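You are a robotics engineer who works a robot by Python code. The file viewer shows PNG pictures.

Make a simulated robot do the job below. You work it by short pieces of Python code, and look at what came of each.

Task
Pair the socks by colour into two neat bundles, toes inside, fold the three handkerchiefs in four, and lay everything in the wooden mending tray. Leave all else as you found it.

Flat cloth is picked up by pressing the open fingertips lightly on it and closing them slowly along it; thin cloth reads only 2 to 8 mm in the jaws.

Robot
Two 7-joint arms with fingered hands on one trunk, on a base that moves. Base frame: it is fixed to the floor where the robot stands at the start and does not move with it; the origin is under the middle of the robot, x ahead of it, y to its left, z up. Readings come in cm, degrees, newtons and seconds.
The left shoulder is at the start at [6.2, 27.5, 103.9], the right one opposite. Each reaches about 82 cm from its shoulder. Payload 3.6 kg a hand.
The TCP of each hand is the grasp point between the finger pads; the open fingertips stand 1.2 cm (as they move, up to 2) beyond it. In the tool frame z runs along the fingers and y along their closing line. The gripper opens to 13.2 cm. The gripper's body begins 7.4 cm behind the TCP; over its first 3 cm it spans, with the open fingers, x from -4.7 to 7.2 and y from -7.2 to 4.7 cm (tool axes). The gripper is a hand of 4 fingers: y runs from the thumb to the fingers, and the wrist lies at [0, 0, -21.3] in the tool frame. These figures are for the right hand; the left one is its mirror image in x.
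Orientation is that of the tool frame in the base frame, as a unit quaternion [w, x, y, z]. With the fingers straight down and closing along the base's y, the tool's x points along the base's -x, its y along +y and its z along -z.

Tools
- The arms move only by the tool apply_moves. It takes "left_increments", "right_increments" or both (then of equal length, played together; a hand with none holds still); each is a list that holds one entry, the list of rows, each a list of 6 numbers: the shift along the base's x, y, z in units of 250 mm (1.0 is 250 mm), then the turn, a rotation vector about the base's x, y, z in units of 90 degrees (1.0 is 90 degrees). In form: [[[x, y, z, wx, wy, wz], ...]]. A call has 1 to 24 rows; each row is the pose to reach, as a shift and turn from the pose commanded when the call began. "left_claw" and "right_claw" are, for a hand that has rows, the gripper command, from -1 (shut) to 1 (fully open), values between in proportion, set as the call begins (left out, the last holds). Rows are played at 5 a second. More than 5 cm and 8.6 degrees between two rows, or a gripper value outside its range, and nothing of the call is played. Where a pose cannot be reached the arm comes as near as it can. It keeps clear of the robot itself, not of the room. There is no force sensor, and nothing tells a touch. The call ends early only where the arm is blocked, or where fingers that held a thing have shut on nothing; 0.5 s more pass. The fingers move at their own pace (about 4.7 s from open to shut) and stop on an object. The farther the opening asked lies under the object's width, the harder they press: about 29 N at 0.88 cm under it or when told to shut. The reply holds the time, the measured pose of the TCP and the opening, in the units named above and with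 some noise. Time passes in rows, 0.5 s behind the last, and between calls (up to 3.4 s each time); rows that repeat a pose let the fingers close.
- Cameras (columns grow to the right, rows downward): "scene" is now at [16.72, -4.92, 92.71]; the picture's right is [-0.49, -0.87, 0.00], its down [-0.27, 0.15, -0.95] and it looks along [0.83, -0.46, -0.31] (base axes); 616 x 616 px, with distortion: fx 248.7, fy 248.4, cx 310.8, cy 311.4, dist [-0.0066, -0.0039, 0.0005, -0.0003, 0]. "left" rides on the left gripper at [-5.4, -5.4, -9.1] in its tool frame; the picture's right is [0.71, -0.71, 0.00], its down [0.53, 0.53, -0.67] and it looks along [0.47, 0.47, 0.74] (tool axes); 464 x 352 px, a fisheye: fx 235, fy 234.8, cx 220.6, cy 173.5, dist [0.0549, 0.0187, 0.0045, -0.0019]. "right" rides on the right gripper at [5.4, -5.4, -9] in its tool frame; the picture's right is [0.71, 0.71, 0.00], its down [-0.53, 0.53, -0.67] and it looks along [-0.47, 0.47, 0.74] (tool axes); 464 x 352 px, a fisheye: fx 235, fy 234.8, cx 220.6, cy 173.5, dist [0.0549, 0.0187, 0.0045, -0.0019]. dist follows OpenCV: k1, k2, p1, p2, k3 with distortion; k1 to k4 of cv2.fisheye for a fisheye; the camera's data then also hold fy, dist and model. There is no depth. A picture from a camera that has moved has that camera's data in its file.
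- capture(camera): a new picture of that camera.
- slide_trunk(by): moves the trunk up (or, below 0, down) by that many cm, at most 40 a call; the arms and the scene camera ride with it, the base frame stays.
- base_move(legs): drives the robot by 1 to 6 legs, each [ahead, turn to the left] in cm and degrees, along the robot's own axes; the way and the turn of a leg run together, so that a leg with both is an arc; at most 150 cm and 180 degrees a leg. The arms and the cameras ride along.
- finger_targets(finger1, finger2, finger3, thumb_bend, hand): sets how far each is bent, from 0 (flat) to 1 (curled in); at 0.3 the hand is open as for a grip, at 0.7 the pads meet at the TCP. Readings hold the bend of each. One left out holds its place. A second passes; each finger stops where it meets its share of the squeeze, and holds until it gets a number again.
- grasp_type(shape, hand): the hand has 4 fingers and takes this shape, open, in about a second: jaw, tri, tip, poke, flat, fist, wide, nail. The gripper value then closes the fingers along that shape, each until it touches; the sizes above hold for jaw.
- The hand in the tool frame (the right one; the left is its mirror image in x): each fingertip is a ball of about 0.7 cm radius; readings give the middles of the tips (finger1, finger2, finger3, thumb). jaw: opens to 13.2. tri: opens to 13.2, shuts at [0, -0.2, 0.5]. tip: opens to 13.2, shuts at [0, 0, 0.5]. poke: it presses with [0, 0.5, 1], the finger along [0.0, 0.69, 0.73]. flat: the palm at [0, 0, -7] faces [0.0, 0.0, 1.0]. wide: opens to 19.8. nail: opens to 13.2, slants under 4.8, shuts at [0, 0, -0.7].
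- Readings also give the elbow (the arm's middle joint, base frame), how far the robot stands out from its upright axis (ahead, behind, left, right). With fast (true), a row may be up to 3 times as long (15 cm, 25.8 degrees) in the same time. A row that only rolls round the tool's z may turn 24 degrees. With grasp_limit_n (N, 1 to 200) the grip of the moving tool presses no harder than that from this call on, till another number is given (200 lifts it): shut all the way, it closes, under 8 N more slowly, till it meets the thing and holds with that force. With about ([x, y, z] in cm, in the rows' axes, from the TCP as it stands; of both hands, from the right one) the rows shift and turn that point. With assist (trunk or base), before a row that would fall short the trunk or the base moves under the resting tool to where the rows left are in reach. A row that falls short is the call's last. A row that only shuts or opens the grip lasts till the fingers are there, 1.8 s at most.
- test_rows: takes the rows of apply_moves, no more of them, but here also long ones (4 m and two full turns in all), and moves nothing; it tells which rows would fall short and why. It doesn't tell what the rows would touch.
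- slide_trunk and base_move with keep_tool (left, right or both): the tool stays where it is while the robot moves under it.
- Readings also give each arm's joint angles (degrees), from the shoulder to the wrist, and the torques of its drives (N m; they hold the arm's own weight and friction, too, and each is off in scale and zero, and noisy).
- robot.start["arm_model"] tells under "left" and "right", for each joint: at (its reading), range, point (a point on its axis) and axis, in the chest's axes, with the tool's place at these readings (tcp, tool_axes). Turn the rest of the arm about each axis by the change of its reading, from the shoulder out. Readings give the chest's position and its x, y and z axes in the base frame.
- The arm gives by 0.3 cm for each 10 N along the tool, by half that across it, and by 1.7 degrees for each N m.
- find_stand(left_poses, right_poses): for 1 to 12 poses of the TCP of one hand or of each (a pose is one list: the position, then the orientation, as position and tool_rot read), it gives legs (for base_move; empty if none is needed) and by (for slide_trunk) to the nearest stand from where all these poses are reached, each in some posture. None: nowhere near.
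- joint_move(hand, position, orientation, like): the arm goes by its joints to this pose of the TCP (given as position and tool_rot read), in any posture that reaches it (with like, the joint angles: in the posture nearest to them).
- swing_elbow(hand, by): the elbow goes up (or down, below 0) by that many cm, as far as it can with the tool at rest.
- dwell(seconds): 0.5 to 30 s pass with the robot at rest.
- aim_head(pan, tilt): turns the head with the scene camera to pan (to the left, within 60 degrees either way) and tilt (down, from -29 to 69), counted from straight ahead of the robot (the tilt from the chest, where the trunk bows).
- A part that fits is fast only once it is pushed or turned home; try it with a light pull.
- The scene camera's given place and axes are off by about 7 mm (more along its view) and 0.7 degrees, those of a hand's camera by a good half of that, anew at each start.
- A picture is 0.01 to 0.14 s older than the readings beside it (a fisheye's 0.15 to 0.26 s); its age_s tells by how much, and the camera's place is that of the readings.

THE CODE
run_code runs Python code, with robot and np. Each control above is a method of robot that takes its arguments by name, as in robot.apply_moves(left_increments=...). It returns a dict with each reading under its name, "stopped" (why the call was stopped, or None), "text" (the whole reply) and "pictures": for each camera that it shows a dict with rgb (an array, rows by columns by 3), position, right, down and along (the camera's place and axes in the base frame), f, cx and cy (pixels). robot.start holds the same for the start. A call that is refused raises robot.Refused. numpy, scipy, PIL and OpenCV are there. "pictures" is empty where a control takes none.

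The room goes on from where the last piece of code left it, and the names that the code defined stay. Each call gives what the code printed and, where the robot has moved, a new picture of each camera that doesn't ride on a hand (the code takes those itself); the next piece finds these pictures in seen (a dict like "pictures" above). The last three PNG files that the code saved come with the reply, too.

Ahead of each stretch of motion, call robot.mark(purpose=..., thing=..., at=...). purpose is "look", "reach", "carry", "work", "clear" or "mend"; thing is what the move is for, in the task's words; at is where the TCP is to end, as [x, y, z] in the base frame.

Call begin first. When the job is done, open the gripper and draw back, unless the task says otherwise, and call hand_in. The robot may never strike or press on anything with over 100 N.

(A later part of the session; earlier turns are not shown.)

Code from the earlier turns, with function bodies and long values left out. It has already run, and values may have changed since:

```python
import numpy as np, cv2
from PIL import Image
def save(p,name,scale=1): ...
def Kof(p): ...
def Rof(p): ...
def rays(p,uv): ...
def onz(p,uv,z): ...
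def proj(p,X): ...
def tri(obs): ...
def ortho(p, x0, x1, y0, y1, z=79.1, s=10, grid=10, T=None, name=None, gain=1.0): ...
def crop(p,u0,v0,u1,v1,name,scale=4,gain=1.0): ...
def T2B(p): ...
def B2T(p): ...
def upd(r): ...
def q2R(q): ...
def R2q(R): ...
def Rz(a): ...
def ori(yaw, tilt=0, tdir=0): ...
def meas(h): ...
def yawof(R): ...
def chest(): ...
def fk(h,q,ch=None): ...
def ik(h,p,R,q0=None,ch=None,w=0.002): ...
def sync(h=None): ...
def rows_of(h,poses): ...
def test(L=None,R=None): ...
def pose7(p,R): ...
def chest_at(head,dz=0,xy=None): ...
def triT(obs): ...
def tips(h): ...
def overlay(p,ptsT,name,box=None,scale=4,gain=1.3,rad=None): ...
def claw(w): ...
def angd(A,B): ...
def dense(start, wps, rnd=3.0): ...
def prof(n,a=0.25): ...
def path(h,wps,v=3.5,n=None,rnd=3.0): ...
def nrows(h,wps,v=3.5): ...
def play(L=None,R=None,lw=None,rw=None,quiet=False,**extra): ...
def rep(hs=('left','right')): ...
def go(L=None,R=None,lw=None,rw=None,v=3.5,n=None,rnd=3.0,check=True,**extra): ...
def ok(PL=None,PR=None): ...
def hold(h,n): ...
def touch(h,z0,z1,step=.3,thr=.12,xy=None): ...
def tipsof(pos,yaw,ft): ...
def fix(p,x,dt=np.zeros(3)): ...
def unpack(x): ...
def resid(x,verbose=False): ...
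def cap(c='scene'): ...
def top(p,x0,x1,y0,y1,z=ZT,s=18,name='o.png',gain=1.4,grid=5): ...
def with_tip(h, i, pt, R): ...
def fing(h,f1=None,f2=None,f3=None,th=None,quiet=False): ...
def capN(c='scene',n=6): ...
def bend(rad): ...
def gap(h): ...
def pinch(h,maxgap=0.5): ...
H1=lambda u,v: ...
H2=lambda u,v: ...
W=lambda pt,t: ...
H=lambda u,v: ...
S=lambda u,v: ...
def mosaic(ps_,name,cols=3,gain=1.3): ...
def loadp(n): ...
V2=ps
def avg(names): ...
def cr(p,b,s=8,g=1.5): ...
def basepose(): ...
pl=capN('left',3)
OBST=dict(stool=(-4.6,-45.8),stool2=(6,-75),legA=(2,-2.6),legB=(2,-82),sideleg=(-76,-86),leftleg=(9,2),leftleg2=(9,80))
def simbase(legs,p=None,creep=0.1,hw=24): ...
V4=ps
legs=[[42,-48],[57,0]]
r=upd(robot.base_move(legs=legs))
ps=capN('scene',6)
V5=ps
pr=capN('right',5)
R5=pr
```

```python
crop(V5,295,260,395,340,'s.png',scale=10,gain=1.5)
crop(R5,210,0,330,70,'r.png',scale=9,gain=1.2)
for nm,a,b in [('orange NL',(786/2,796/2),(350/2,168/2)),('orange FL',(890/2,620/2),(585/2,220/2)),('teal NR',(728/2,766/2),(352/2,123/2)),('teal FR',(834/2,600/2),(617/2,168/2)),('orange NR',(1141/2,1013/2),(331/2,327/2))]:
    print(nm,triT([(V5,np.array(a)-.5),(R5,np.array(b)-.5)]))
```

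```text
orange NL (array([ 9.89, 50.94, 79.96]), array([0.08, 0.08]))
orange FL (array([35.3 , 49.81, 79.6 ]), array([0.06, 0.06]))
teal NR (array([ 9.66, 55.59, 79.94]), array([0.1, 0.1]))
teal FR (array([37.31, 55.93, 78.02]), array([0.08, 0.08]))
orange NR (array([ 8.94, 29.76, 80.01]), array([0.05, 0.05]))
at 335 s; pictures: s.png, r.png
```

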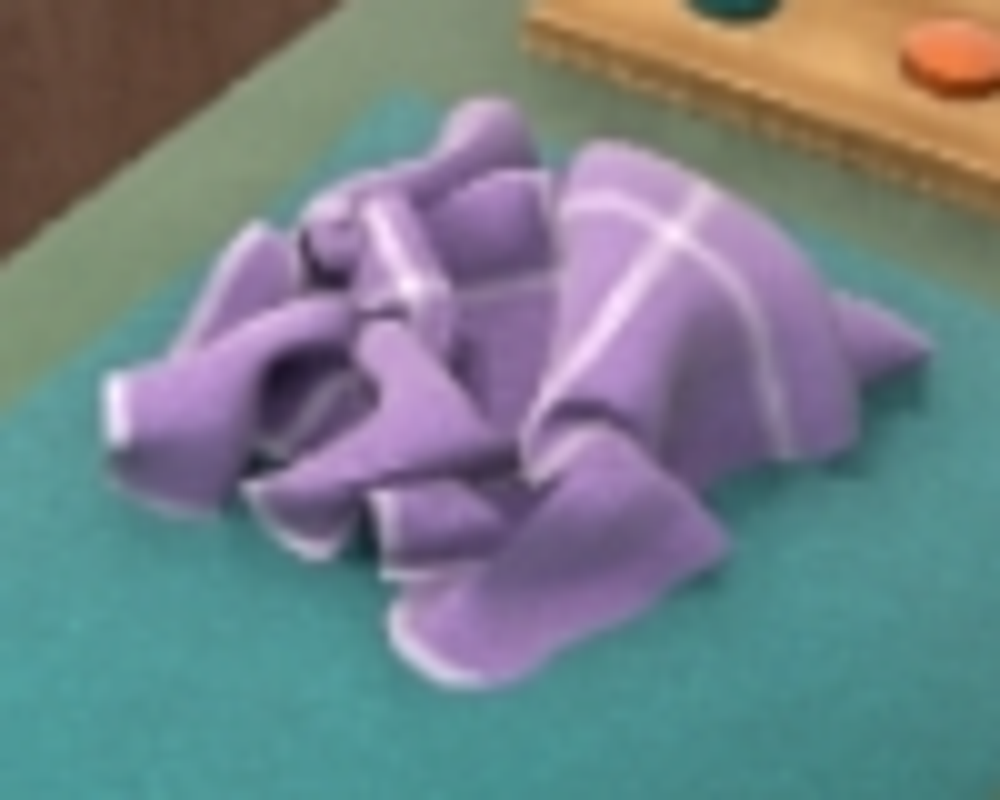

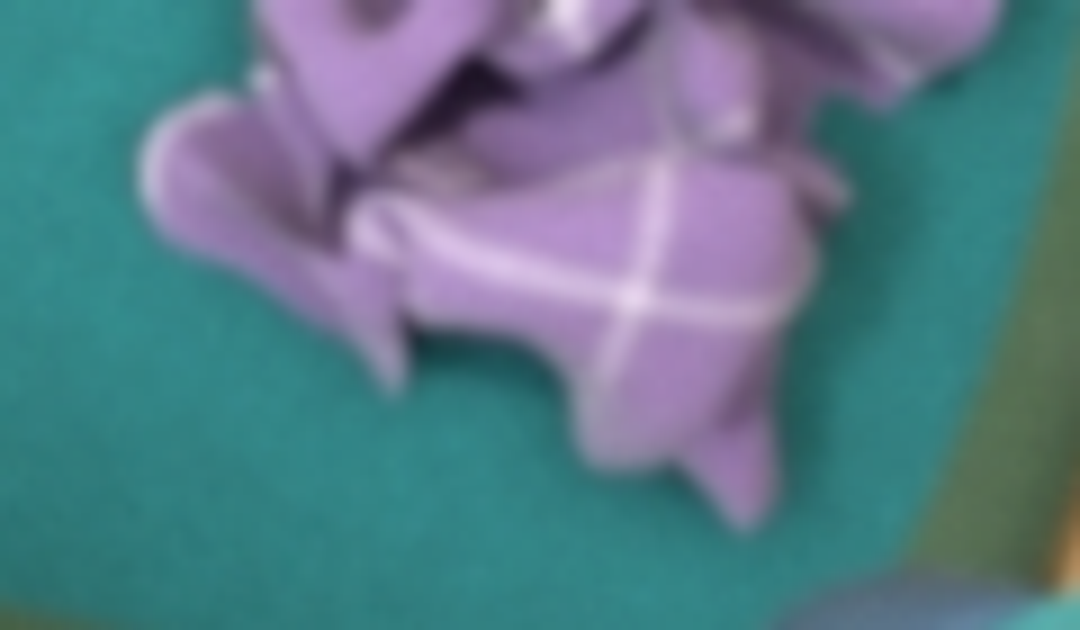

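```python
robot.mark(purpose='reach',thing='lilac handkerchief',at=list(T2B([24,67,86])))
r=upd(robot.grasp_type(shape='tip',hand='right'))
r=go(R=[([23.5,68,94],ori(225))],v=4)
pr=capN('right',6); R6_=pr; crop(pr,100,0,360,220,'r.png',scale=4,gain=1.2)
ps=capN('scene',6); V6=ps
top(pr,12,38,56,82,z=82,s=34,name='o.png',gain=1.2,grid=2)
```

```text
t=337.6 right p=[23.44 67.88 94.01] err=[-0.06 -0.12  0.01] aerr=0.1 yaw=-135 w=13.12 bend=[0.06, 0.3, 0.07, 0.31] tips=[0.02, 7.3, 0.51],[0.0, -7.26, 0.48]
     q=[75.2, 57.1, -90.6, 90.8, -90.5, 66.8, -21.7] tq=[11.21, 5.19, 5.24, -0.16, -0.01, -0.13, -0.04]
at 338 s; pictures: scene, r.png, o.png
```

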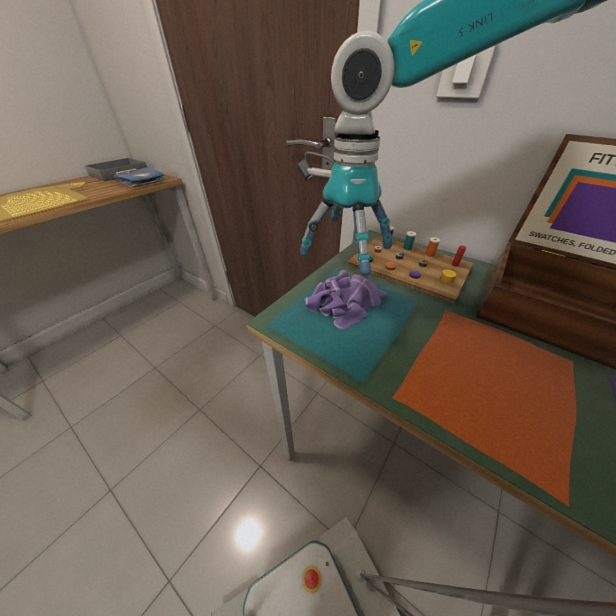

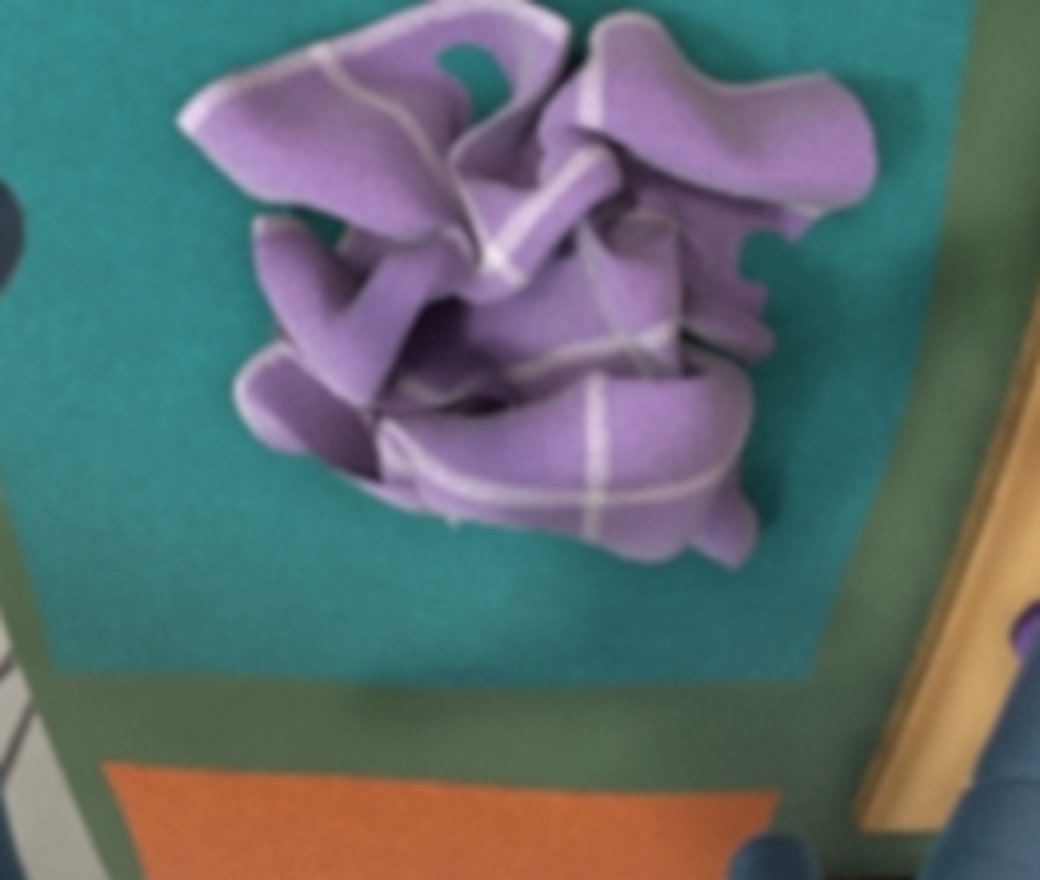

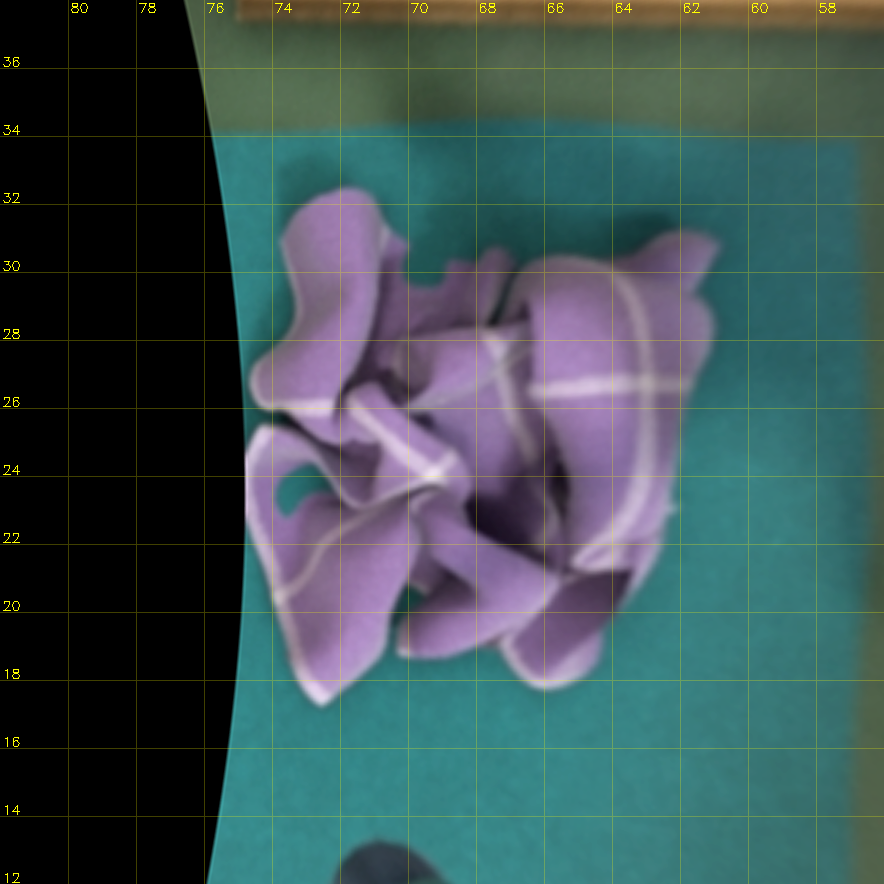

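```python
S=lambda u,v:(u/10+295-.5,v/10+260-.5); H=lambda u,v:(u/4+100-.5,v/4-.5); H5=lambda u,v:(u/9+210-.5,v/9-.5)
for nm,obs in [('near-left',[(V5,S(112,385)),(R6_,H(182,122))]),('mid flap',[(V5,S(250,488)),(R6_,H(260,222))]),('nr flap a',[(V5,S(392,612)),(R6_,H(275,348)),(R5,H5(210,97))]),('nr flap b',[(V5,S(450,682)),(R6_,H(240,400)),(R5,H5(142,175))]),
   ('right tip',[(V5,S(728,545)),(R6_,H(455,522)),(R5,H5(397,395))]),('far right tip',[(V5,S(932,350)),(R6_,H(735,568)),(R5,H5(745,532))]),('cross',[(V5,S(677,238)),(R6_,H(595,497)),(R5,H5(635,298))]),('cross2',[(V5,S(412,290)),(R6_,H(497,262))])]:
    print(nm,triT(obs))
def enh(p,box,name,scale=10,gain=1.3,amt=1.2,sig=1.2,gamma=1.0):
    u0,v0,u1,v1=box; a=p['rgb'].astype(np.float32)
    a=a+amt*(a-cv2.GaussianBlur(a,(0,0),sig)); a=np.clip(a[v0:v1,u0:u1]*gain/255,0,1)**gamma*255
    Image.fromarray(a.astype(np.uint8)).resize(((u1-u0)*scale,(v1-v0)*scale),Image.LANCZOS).save(name)
enh(capN('scene',12),(298,262,394,336),'s.png',scale=11,gain=1.5)
enh(capN('right',10),(135,0,330,150),'r.png',scale=6,gain=1.2)
```

```text
near-left (array([17.79, 72.69, 83.39]), array([0.03, 0.03]))
mid flap (array([18.73, 70.02, 81.4 ]), array([0.03, 0.03]))
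nr flap a (array([18.48, 66.55, 80.19]), array([0.11, 0.1 , 0.2 ]))
nr flap b (array([17.47, 64.84, 80.06]), array([0.29, 0.18, 0.14]))
right tip (array([23.15, 61.73, 81.09]), array([0.06, 0.1 , 0.13]))
far right tip (array([30.87, 60.76, 81.52]), array([0.13, 0.18, 0.13]))
cross (array([26.25, 65.07, 85.27]), array([0.1 , 0.15, 0.2 ]))
cross2 (array([24.04, 69.56, 83.29]), array([0.07, 0.07]))
at 338 s; pictures: s.png, r.png
```

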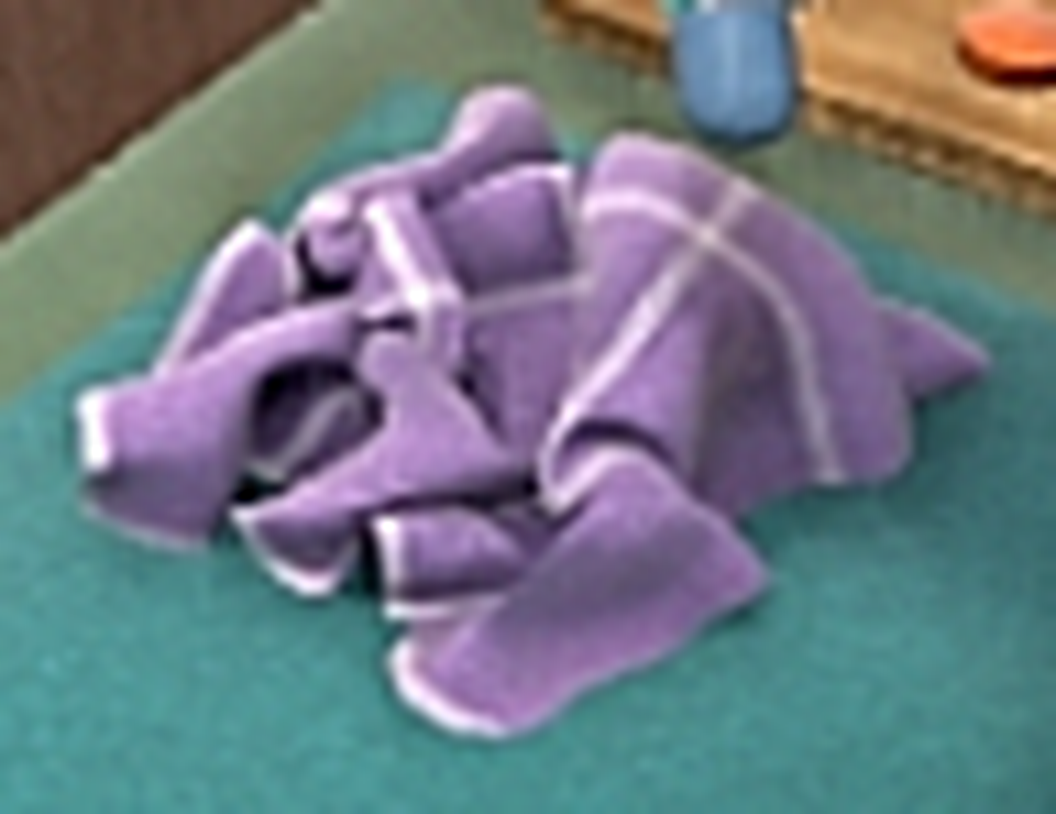

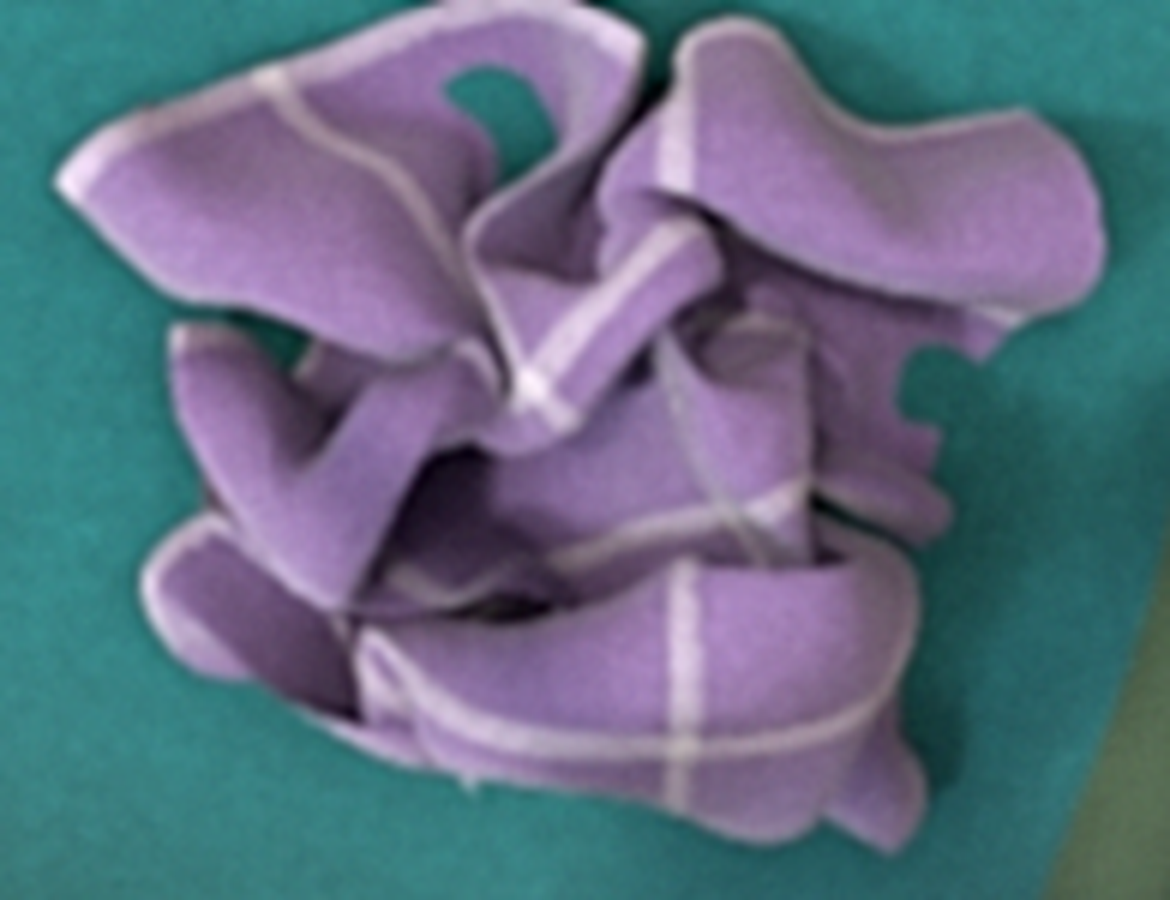

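```python
Rg=ori(160)
r=go(R=[([20.5,65.2,90],ori(178)),([19.6,64.3,86.5],Rg)],rw=3.4,n=14)
pr=capN('right',6); R7=pr
enh(pr,(110,20,340,220),'r.png',scale=5,gain=1.2,amt=0.6)
ps=capN('scene',6); 
T=tips('right'); print(T)
overlay(ps,np.array([[T[1][0],T[1][1],81.1],[T[3][0],T[3][1],81.1]]),'s.png',box=(298,262,394,346),scale=10,gain=1.5,rad=.7)
```

```text
t=340.7 right p=[19.49 64.18 86.56] err=[-0.11 -0.12  0.06] aerr=0.1 yaw=160 w=3.4 bend=[0.06, 0.6, 0.09, 0.6] tips=[-0.09, 2.3, 0.56],[-0.03, -2.43, 0.54]
     q=[67.2, 54.4, -92.8, 96.7, -101.7, 60.9, 53.7] tq=[9.98, 5.01, 5.04, 0.24, 0.0, -0.01, 0.04]
[[28.31 60.95 87.3 ]
 [18.62 62.04 86.  ]
 [10.84 67.38 87.15]
 [20.29 66.47 86.02]]
at 341 s; pictures: scene, r.png, s.png
```

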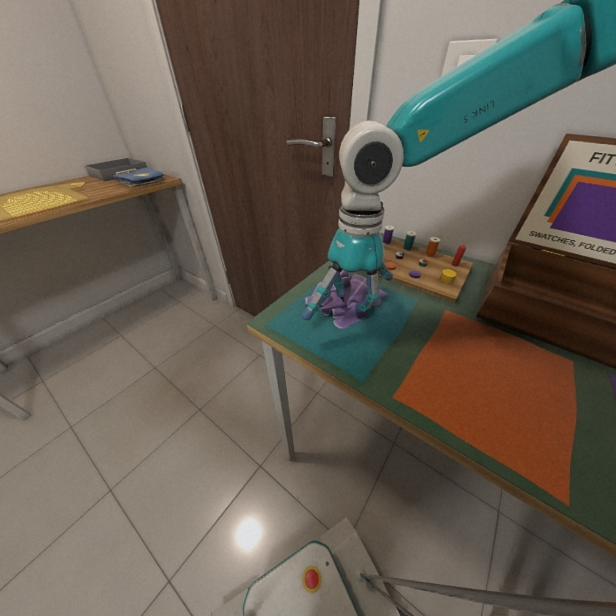

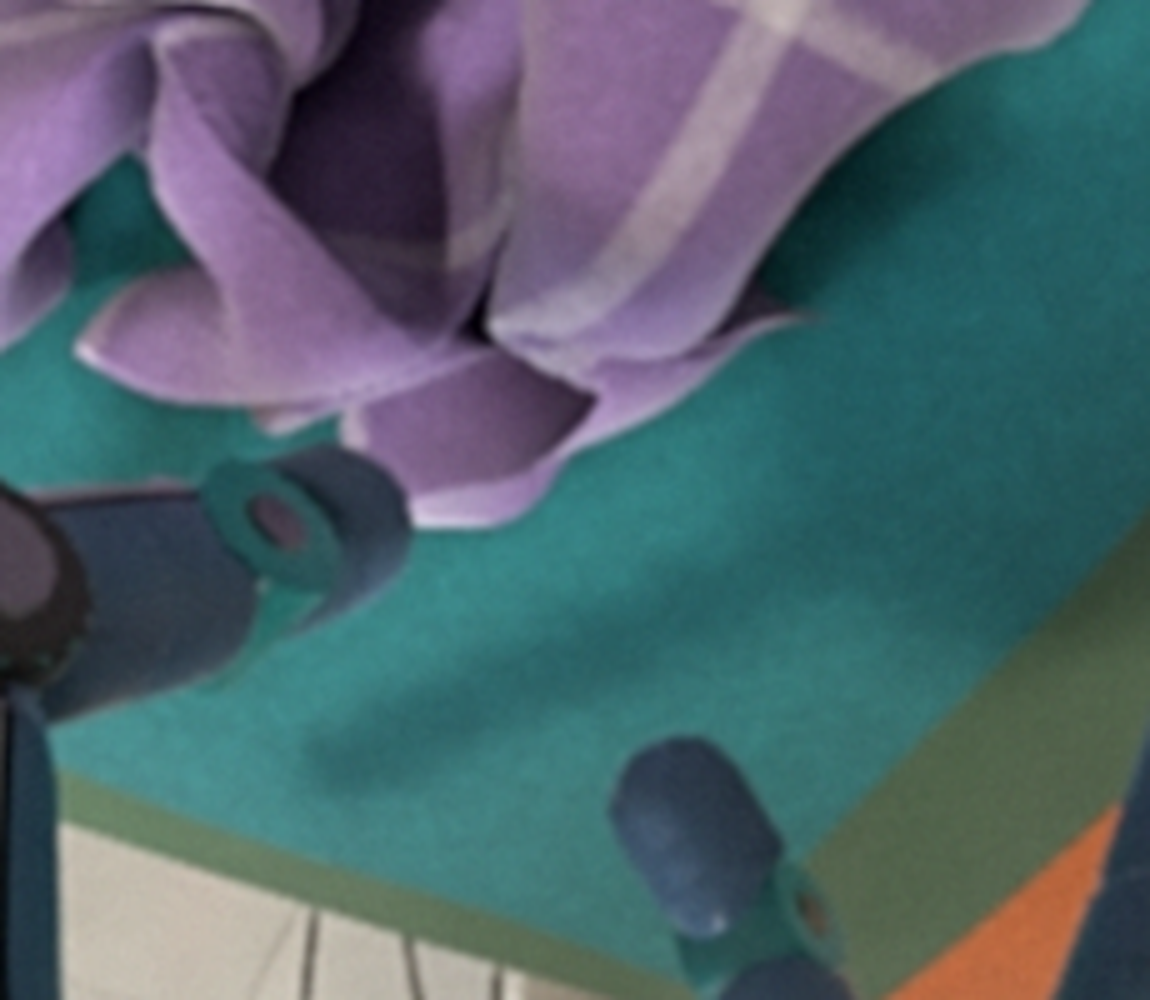

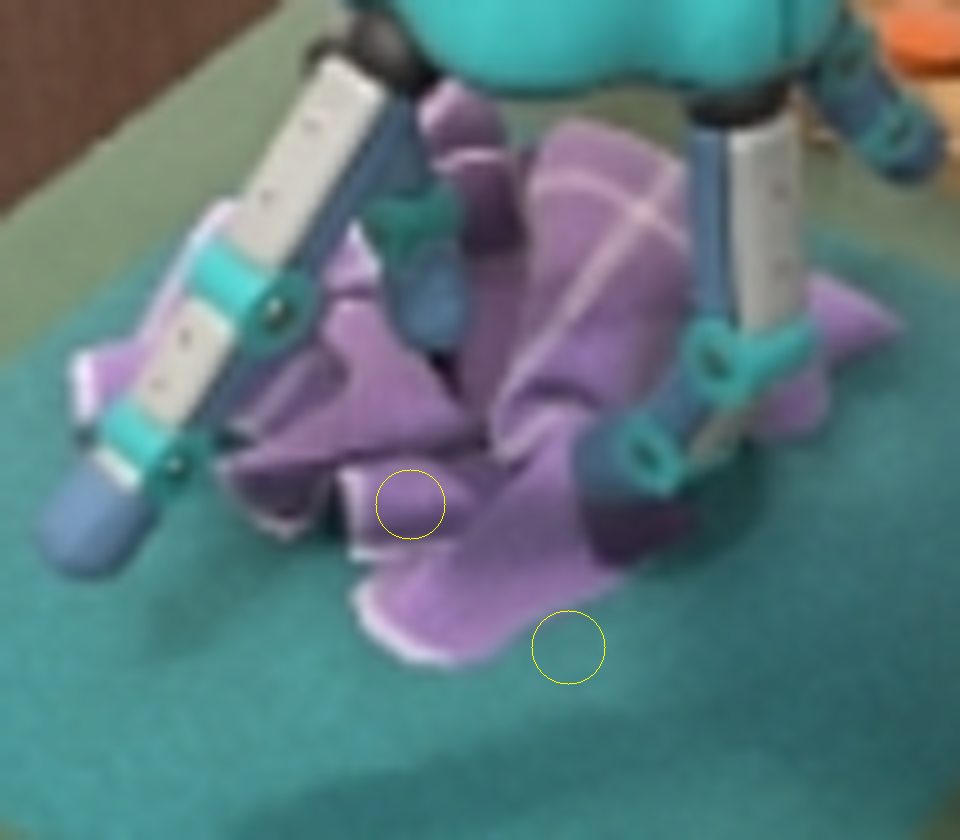

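```python
S=lambda u,v:(u/10+298-.5,v/10+262-.5); H7=lambda u,v:(u/5+110-.5,v/5+20-.5)
print('scene z80.1',np.round(B2T(onz(ps,np.array([S(350,555),S(450,545),S(358,595),S(400,650),S(470,663),S(560,605)]),80.1))[:,:2],1).tolist())
print('R7 z80.1',np.round(B2T(onz(pr,np.array([H7(345,420),H7(420,520),H7(510,520),H7(560,470),H7(275,430)]),80.1))[:,:2],1).tolist())
print('peak',triT([(V5,(630/11+298-.5,450/11+262-.5)),(pr,H7(597,397))]))
top(pr,14,28,58,72,z=80.5,s=60,name='o.png',gain=1.3,grid=1)
top(R6_,14,28,58,72,z=80.5,s=60,name='o2.png',gain=1.3,grid=1)
top(V5,14,28,58,72,z=80.5,s=60,name='o3.png',gain=1.5,grid=1)
```

```text
scene z80.1 [[19.3, 67.2], [20.7, 65.7], [18.4, 66.4], [17.6, 65.0], [18.1, 63.7], [20.5, 63.1]]
R7 z80.1 [[18.5, 66.6], [17.3, 65.0], [17.9, 63.7], [19.0, 63.4], [17.9, 67.5]]
peak (array([21.75, 64.17, 83.74]), array([0.12, 0.12]))
at 341 s; pictures: o.png, o2.png, o3.png
```

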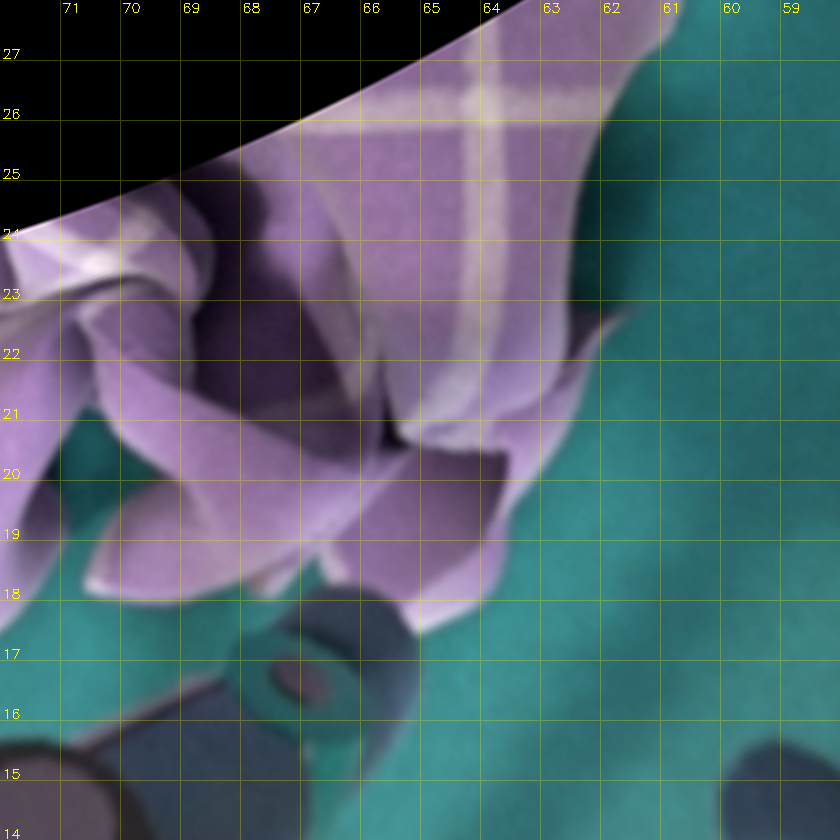

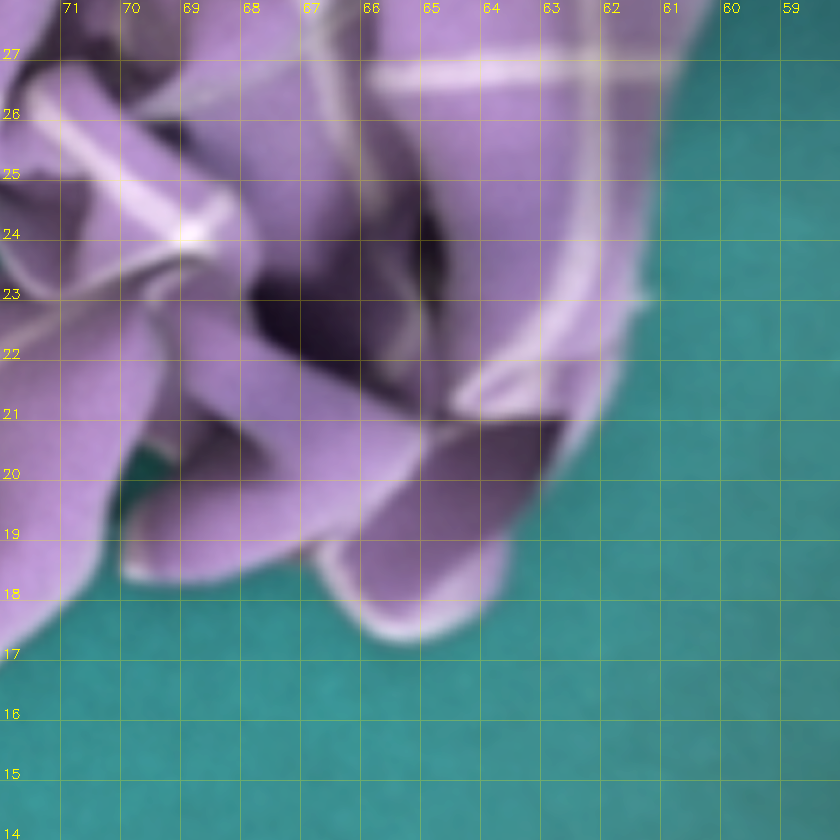

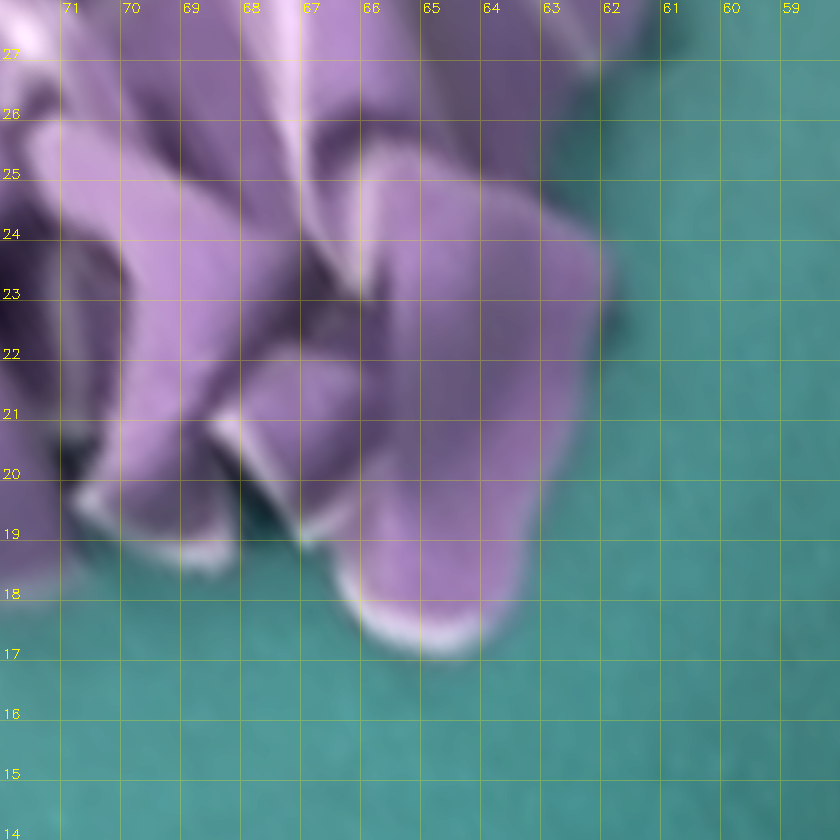

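```python
Rg=ori(167)
r=go(R=[([17.8,64.4,83.2],Rg),([18.3,64.3,81.75],Rg),([19.4,64.1,81.5],Rg)],rw=2.8,v=2.2,rnd=1)
pr=capN('right',4); enh(pr,(110,60,340,260),'r0.png',scale=4,gain=1.4,amt=0.6)
r=play(R=hold('right',6),rw=0)
pr=capN('right',4); enh(pr,(110,60,340,260),'r.png',scale=4,gain=1.4,amt=0.6)
ps=capN('scene',6); enh(ps,(298,262,394,346),'s.png',scale=10,gain=1.6,amt=0.6)
```

```text
t=342.0 right p=[19.33 63.92 81.53] err=[-0.07 -0.18  0.03] aerr=0.4 yaw=167 w=2.8 bend=[0.06, 0.62, 0.06, 0.61] tips=[-0.04, 2.01, 0.58],[-0.03, -2.05, 0.52]
     q=[63.0, 49.8, -94.5, 90.1, -104.4, 56.8, 45.6] tq=[10.09, 5.3, 4.48, 0.59, 0.04, -0.07, -0.03]
t=345.1 right p=[19.31 63.91 81.9 ] err=[-0.09 -0.19  0.4 ] aerr=0.4 yaw=167 w=0.0 bend=[0.26, 0.68, 0.27, 0.7] tips=[0.06, 0.54, 0.91],[0.01, 0.02, 0.4]
     q=[63.3, 50.0, -94.4, 90.4, -104.1, 57.1, 45.6] tq=[8.54, 3.86, 3.54, 0.31, -0.12, -0.61, 0.01]
at 349 s; pictures: scene, r0.png, r.png, s.png
```

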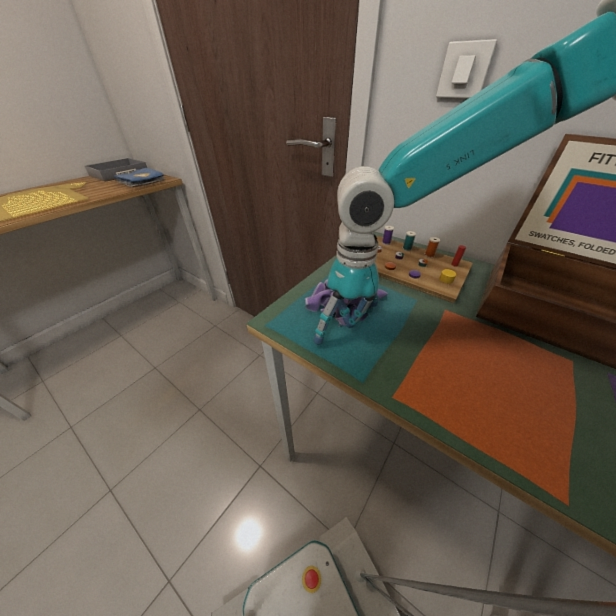

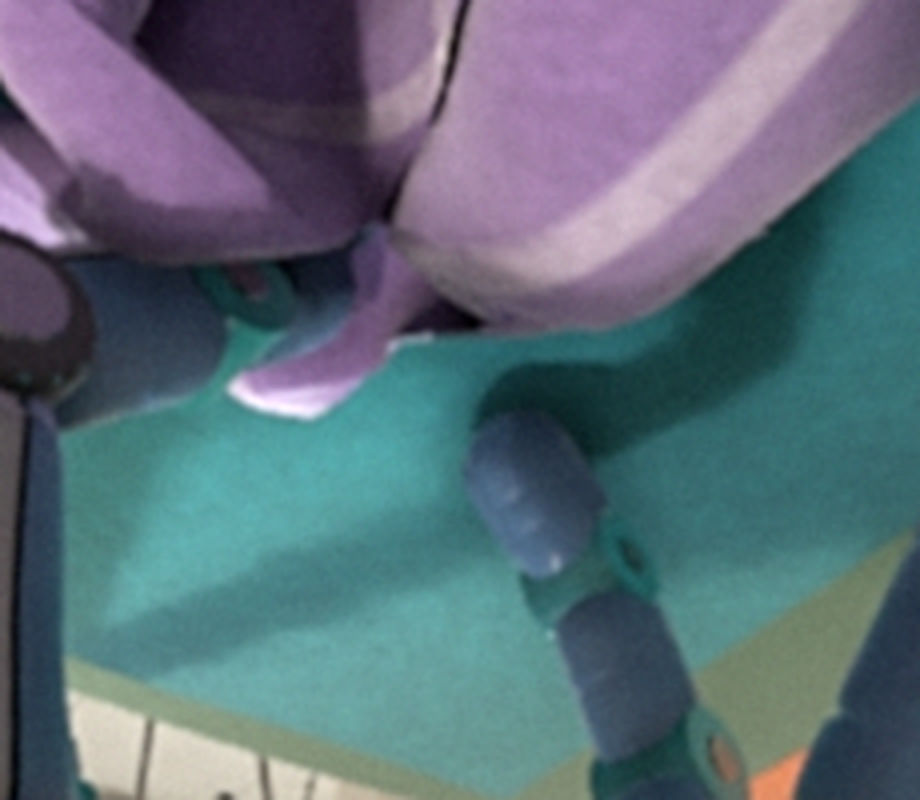

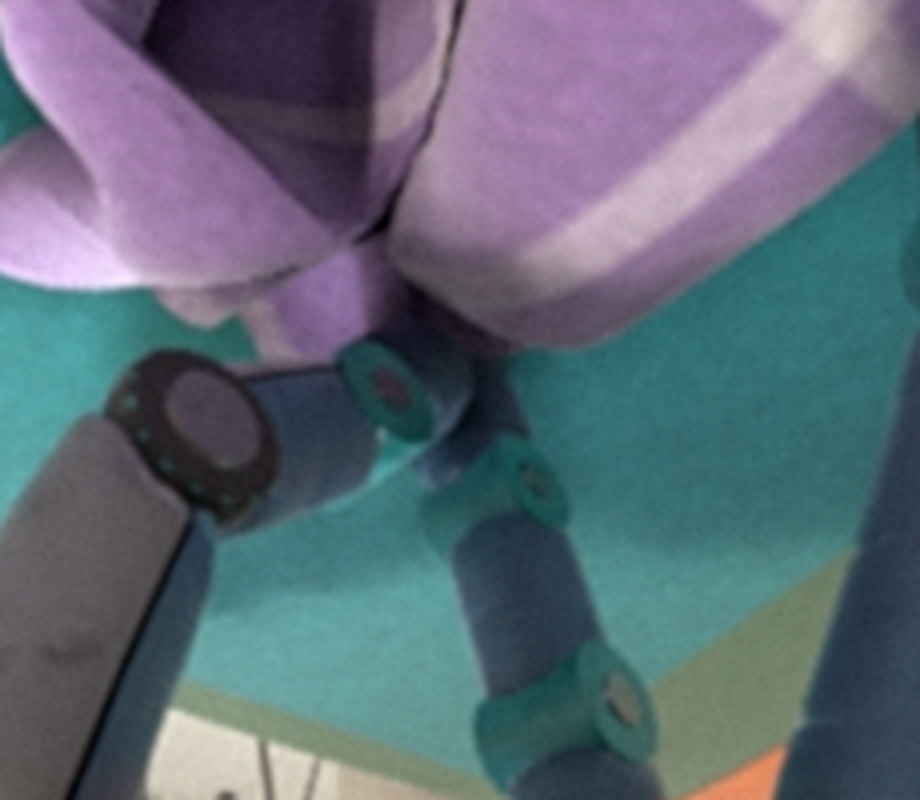

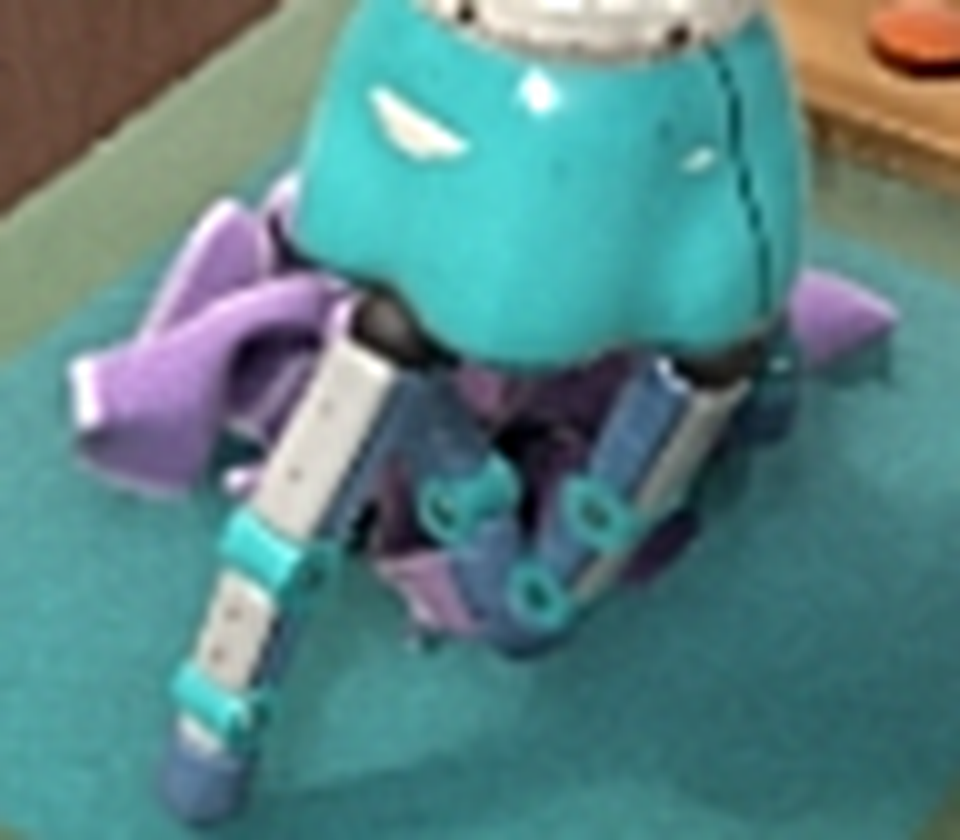

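```python
robot.mark(purpose='carry',thing='lilac handkerchief',at=list(T2B([19,64,120])))
r=go(R=[([18.8,64.1,86],Rg)],v=2)
pr=capN('right',4); enh(pr,(110,20,340,260),'r.png',scale=4,gain=1.4,amt=0.6)
ps=capN('scene',6); enh(ps,(298,262,394,346),'s.png',scale=10,gain=1.6,amt=0.6)
```

```text
t=350.1 right p=[18.76 63.87 86.04] err=[-0.04 -0.23  0.04] aerr=0.4 yaw=167 w=0.0 bend=[0.26, 0.67, 0.27, 0.7] tips=[0.06, 0.54, 0.91],[-0.01, -0.31, 0.56]
     q=[67.6, 53.5, -94.3, 97.1, -102.2, 60.0, 48.4] tq=[10.01, 4.72, 4.64, 0.37, 0.06, 0.0, -0.07]
at 350 s; pictures: scene, r.png, s.png
```

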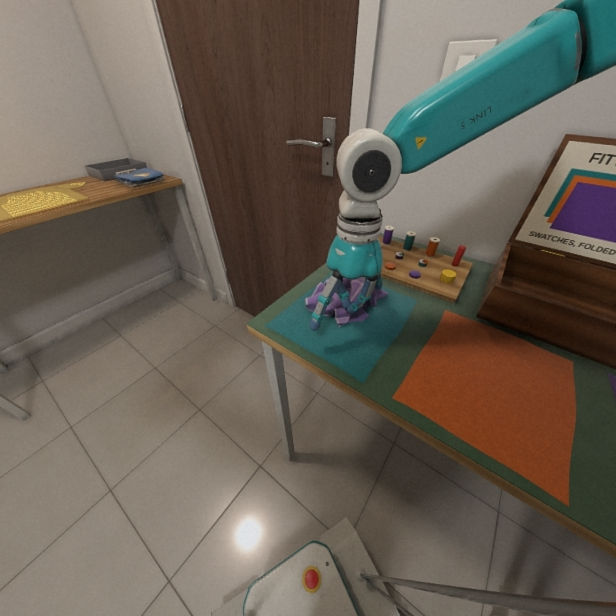

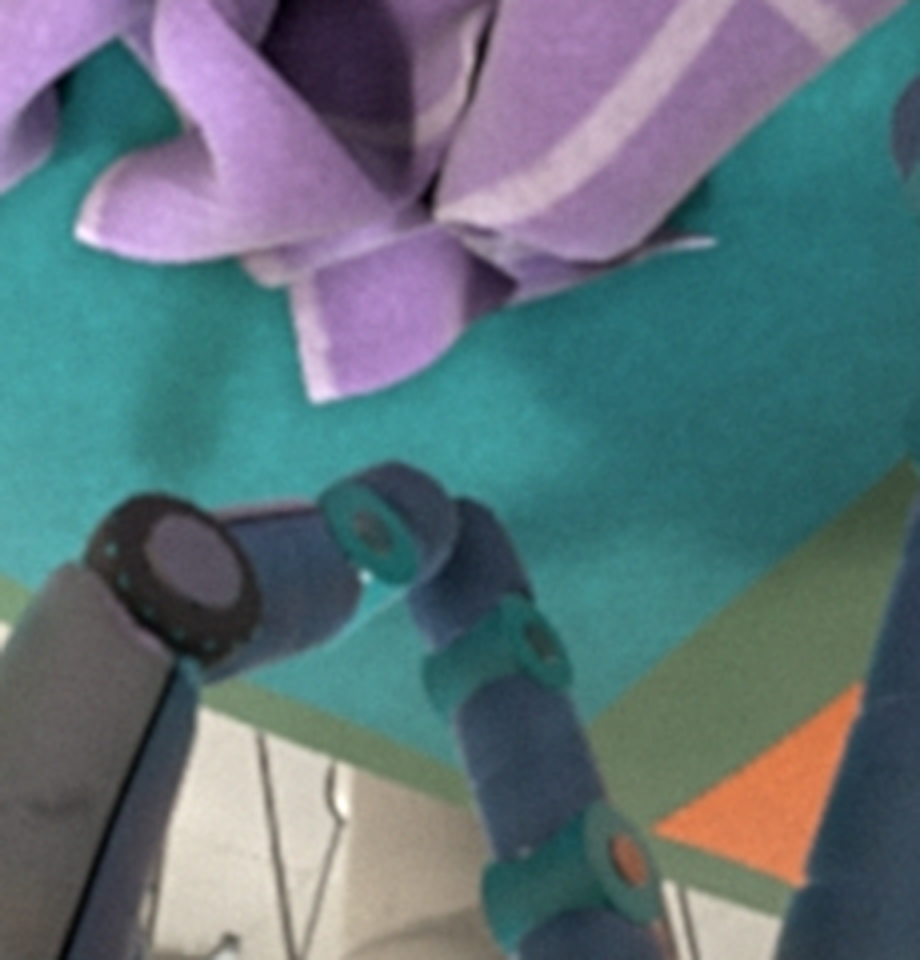

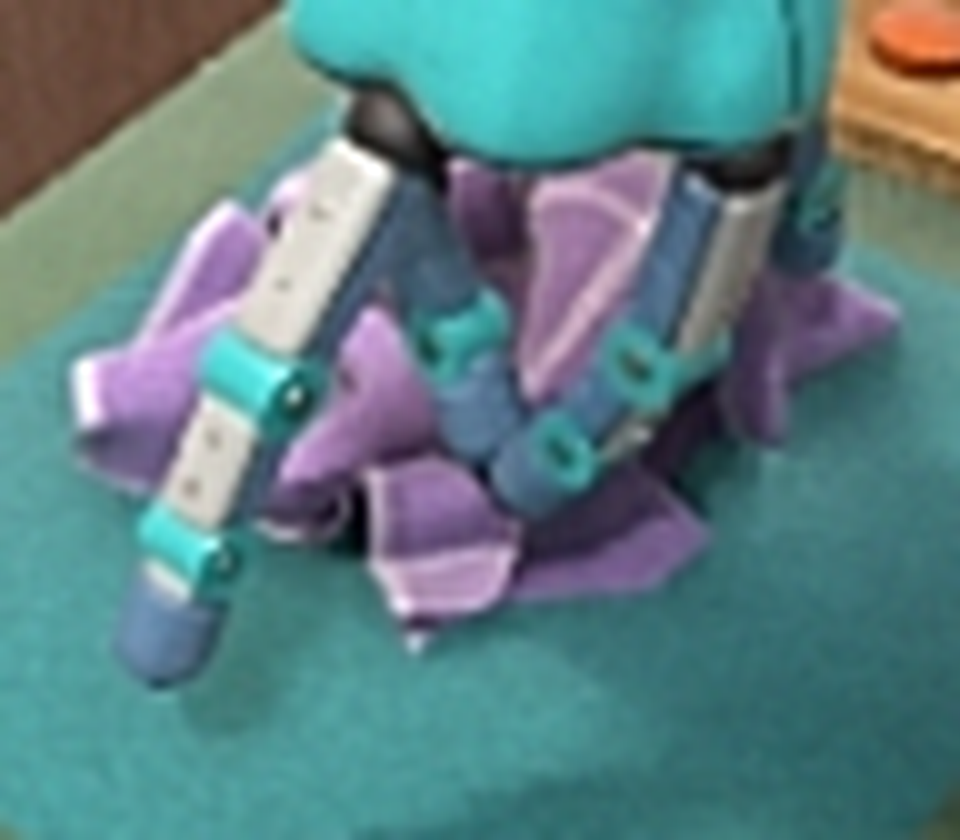

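```python
H=lambda u,v:(u/6+135-.5,v/6-.5)
pts=[]
for uv in [H(1020,112),H(1100,230),H(870,132),H(750,22),H(680,120)]:
    for z in (81,82,83,84,85): pts.append(B2T(onz(R6_,np.array([uv]),z))[0])
pts=np.array(pts); print(np.round(pts[2::5],1))
overlay(V6,pts,'s.png',box=(315,260,365,300),scale=22,gain=1.6)
ps=capN('scene',8); enh(ps,(305,255,375,305),'s2.png',scale=14,gain=1.6,amt=0.8)
pr=capN('right',6); enh(pr,(0,0,464,352),'r.png',scale=2,gain=1.4,amt=0.6)
```

```text
[[30.5 73.8 83. ]
 [31.9 72.3 83. ]
 [28.5 73.3 83. ]
 [26.8 74.6 83. ]
 [25.9 73.3 83. ]]
at 350 s; pictures: s.png, s2.png, r.png
```

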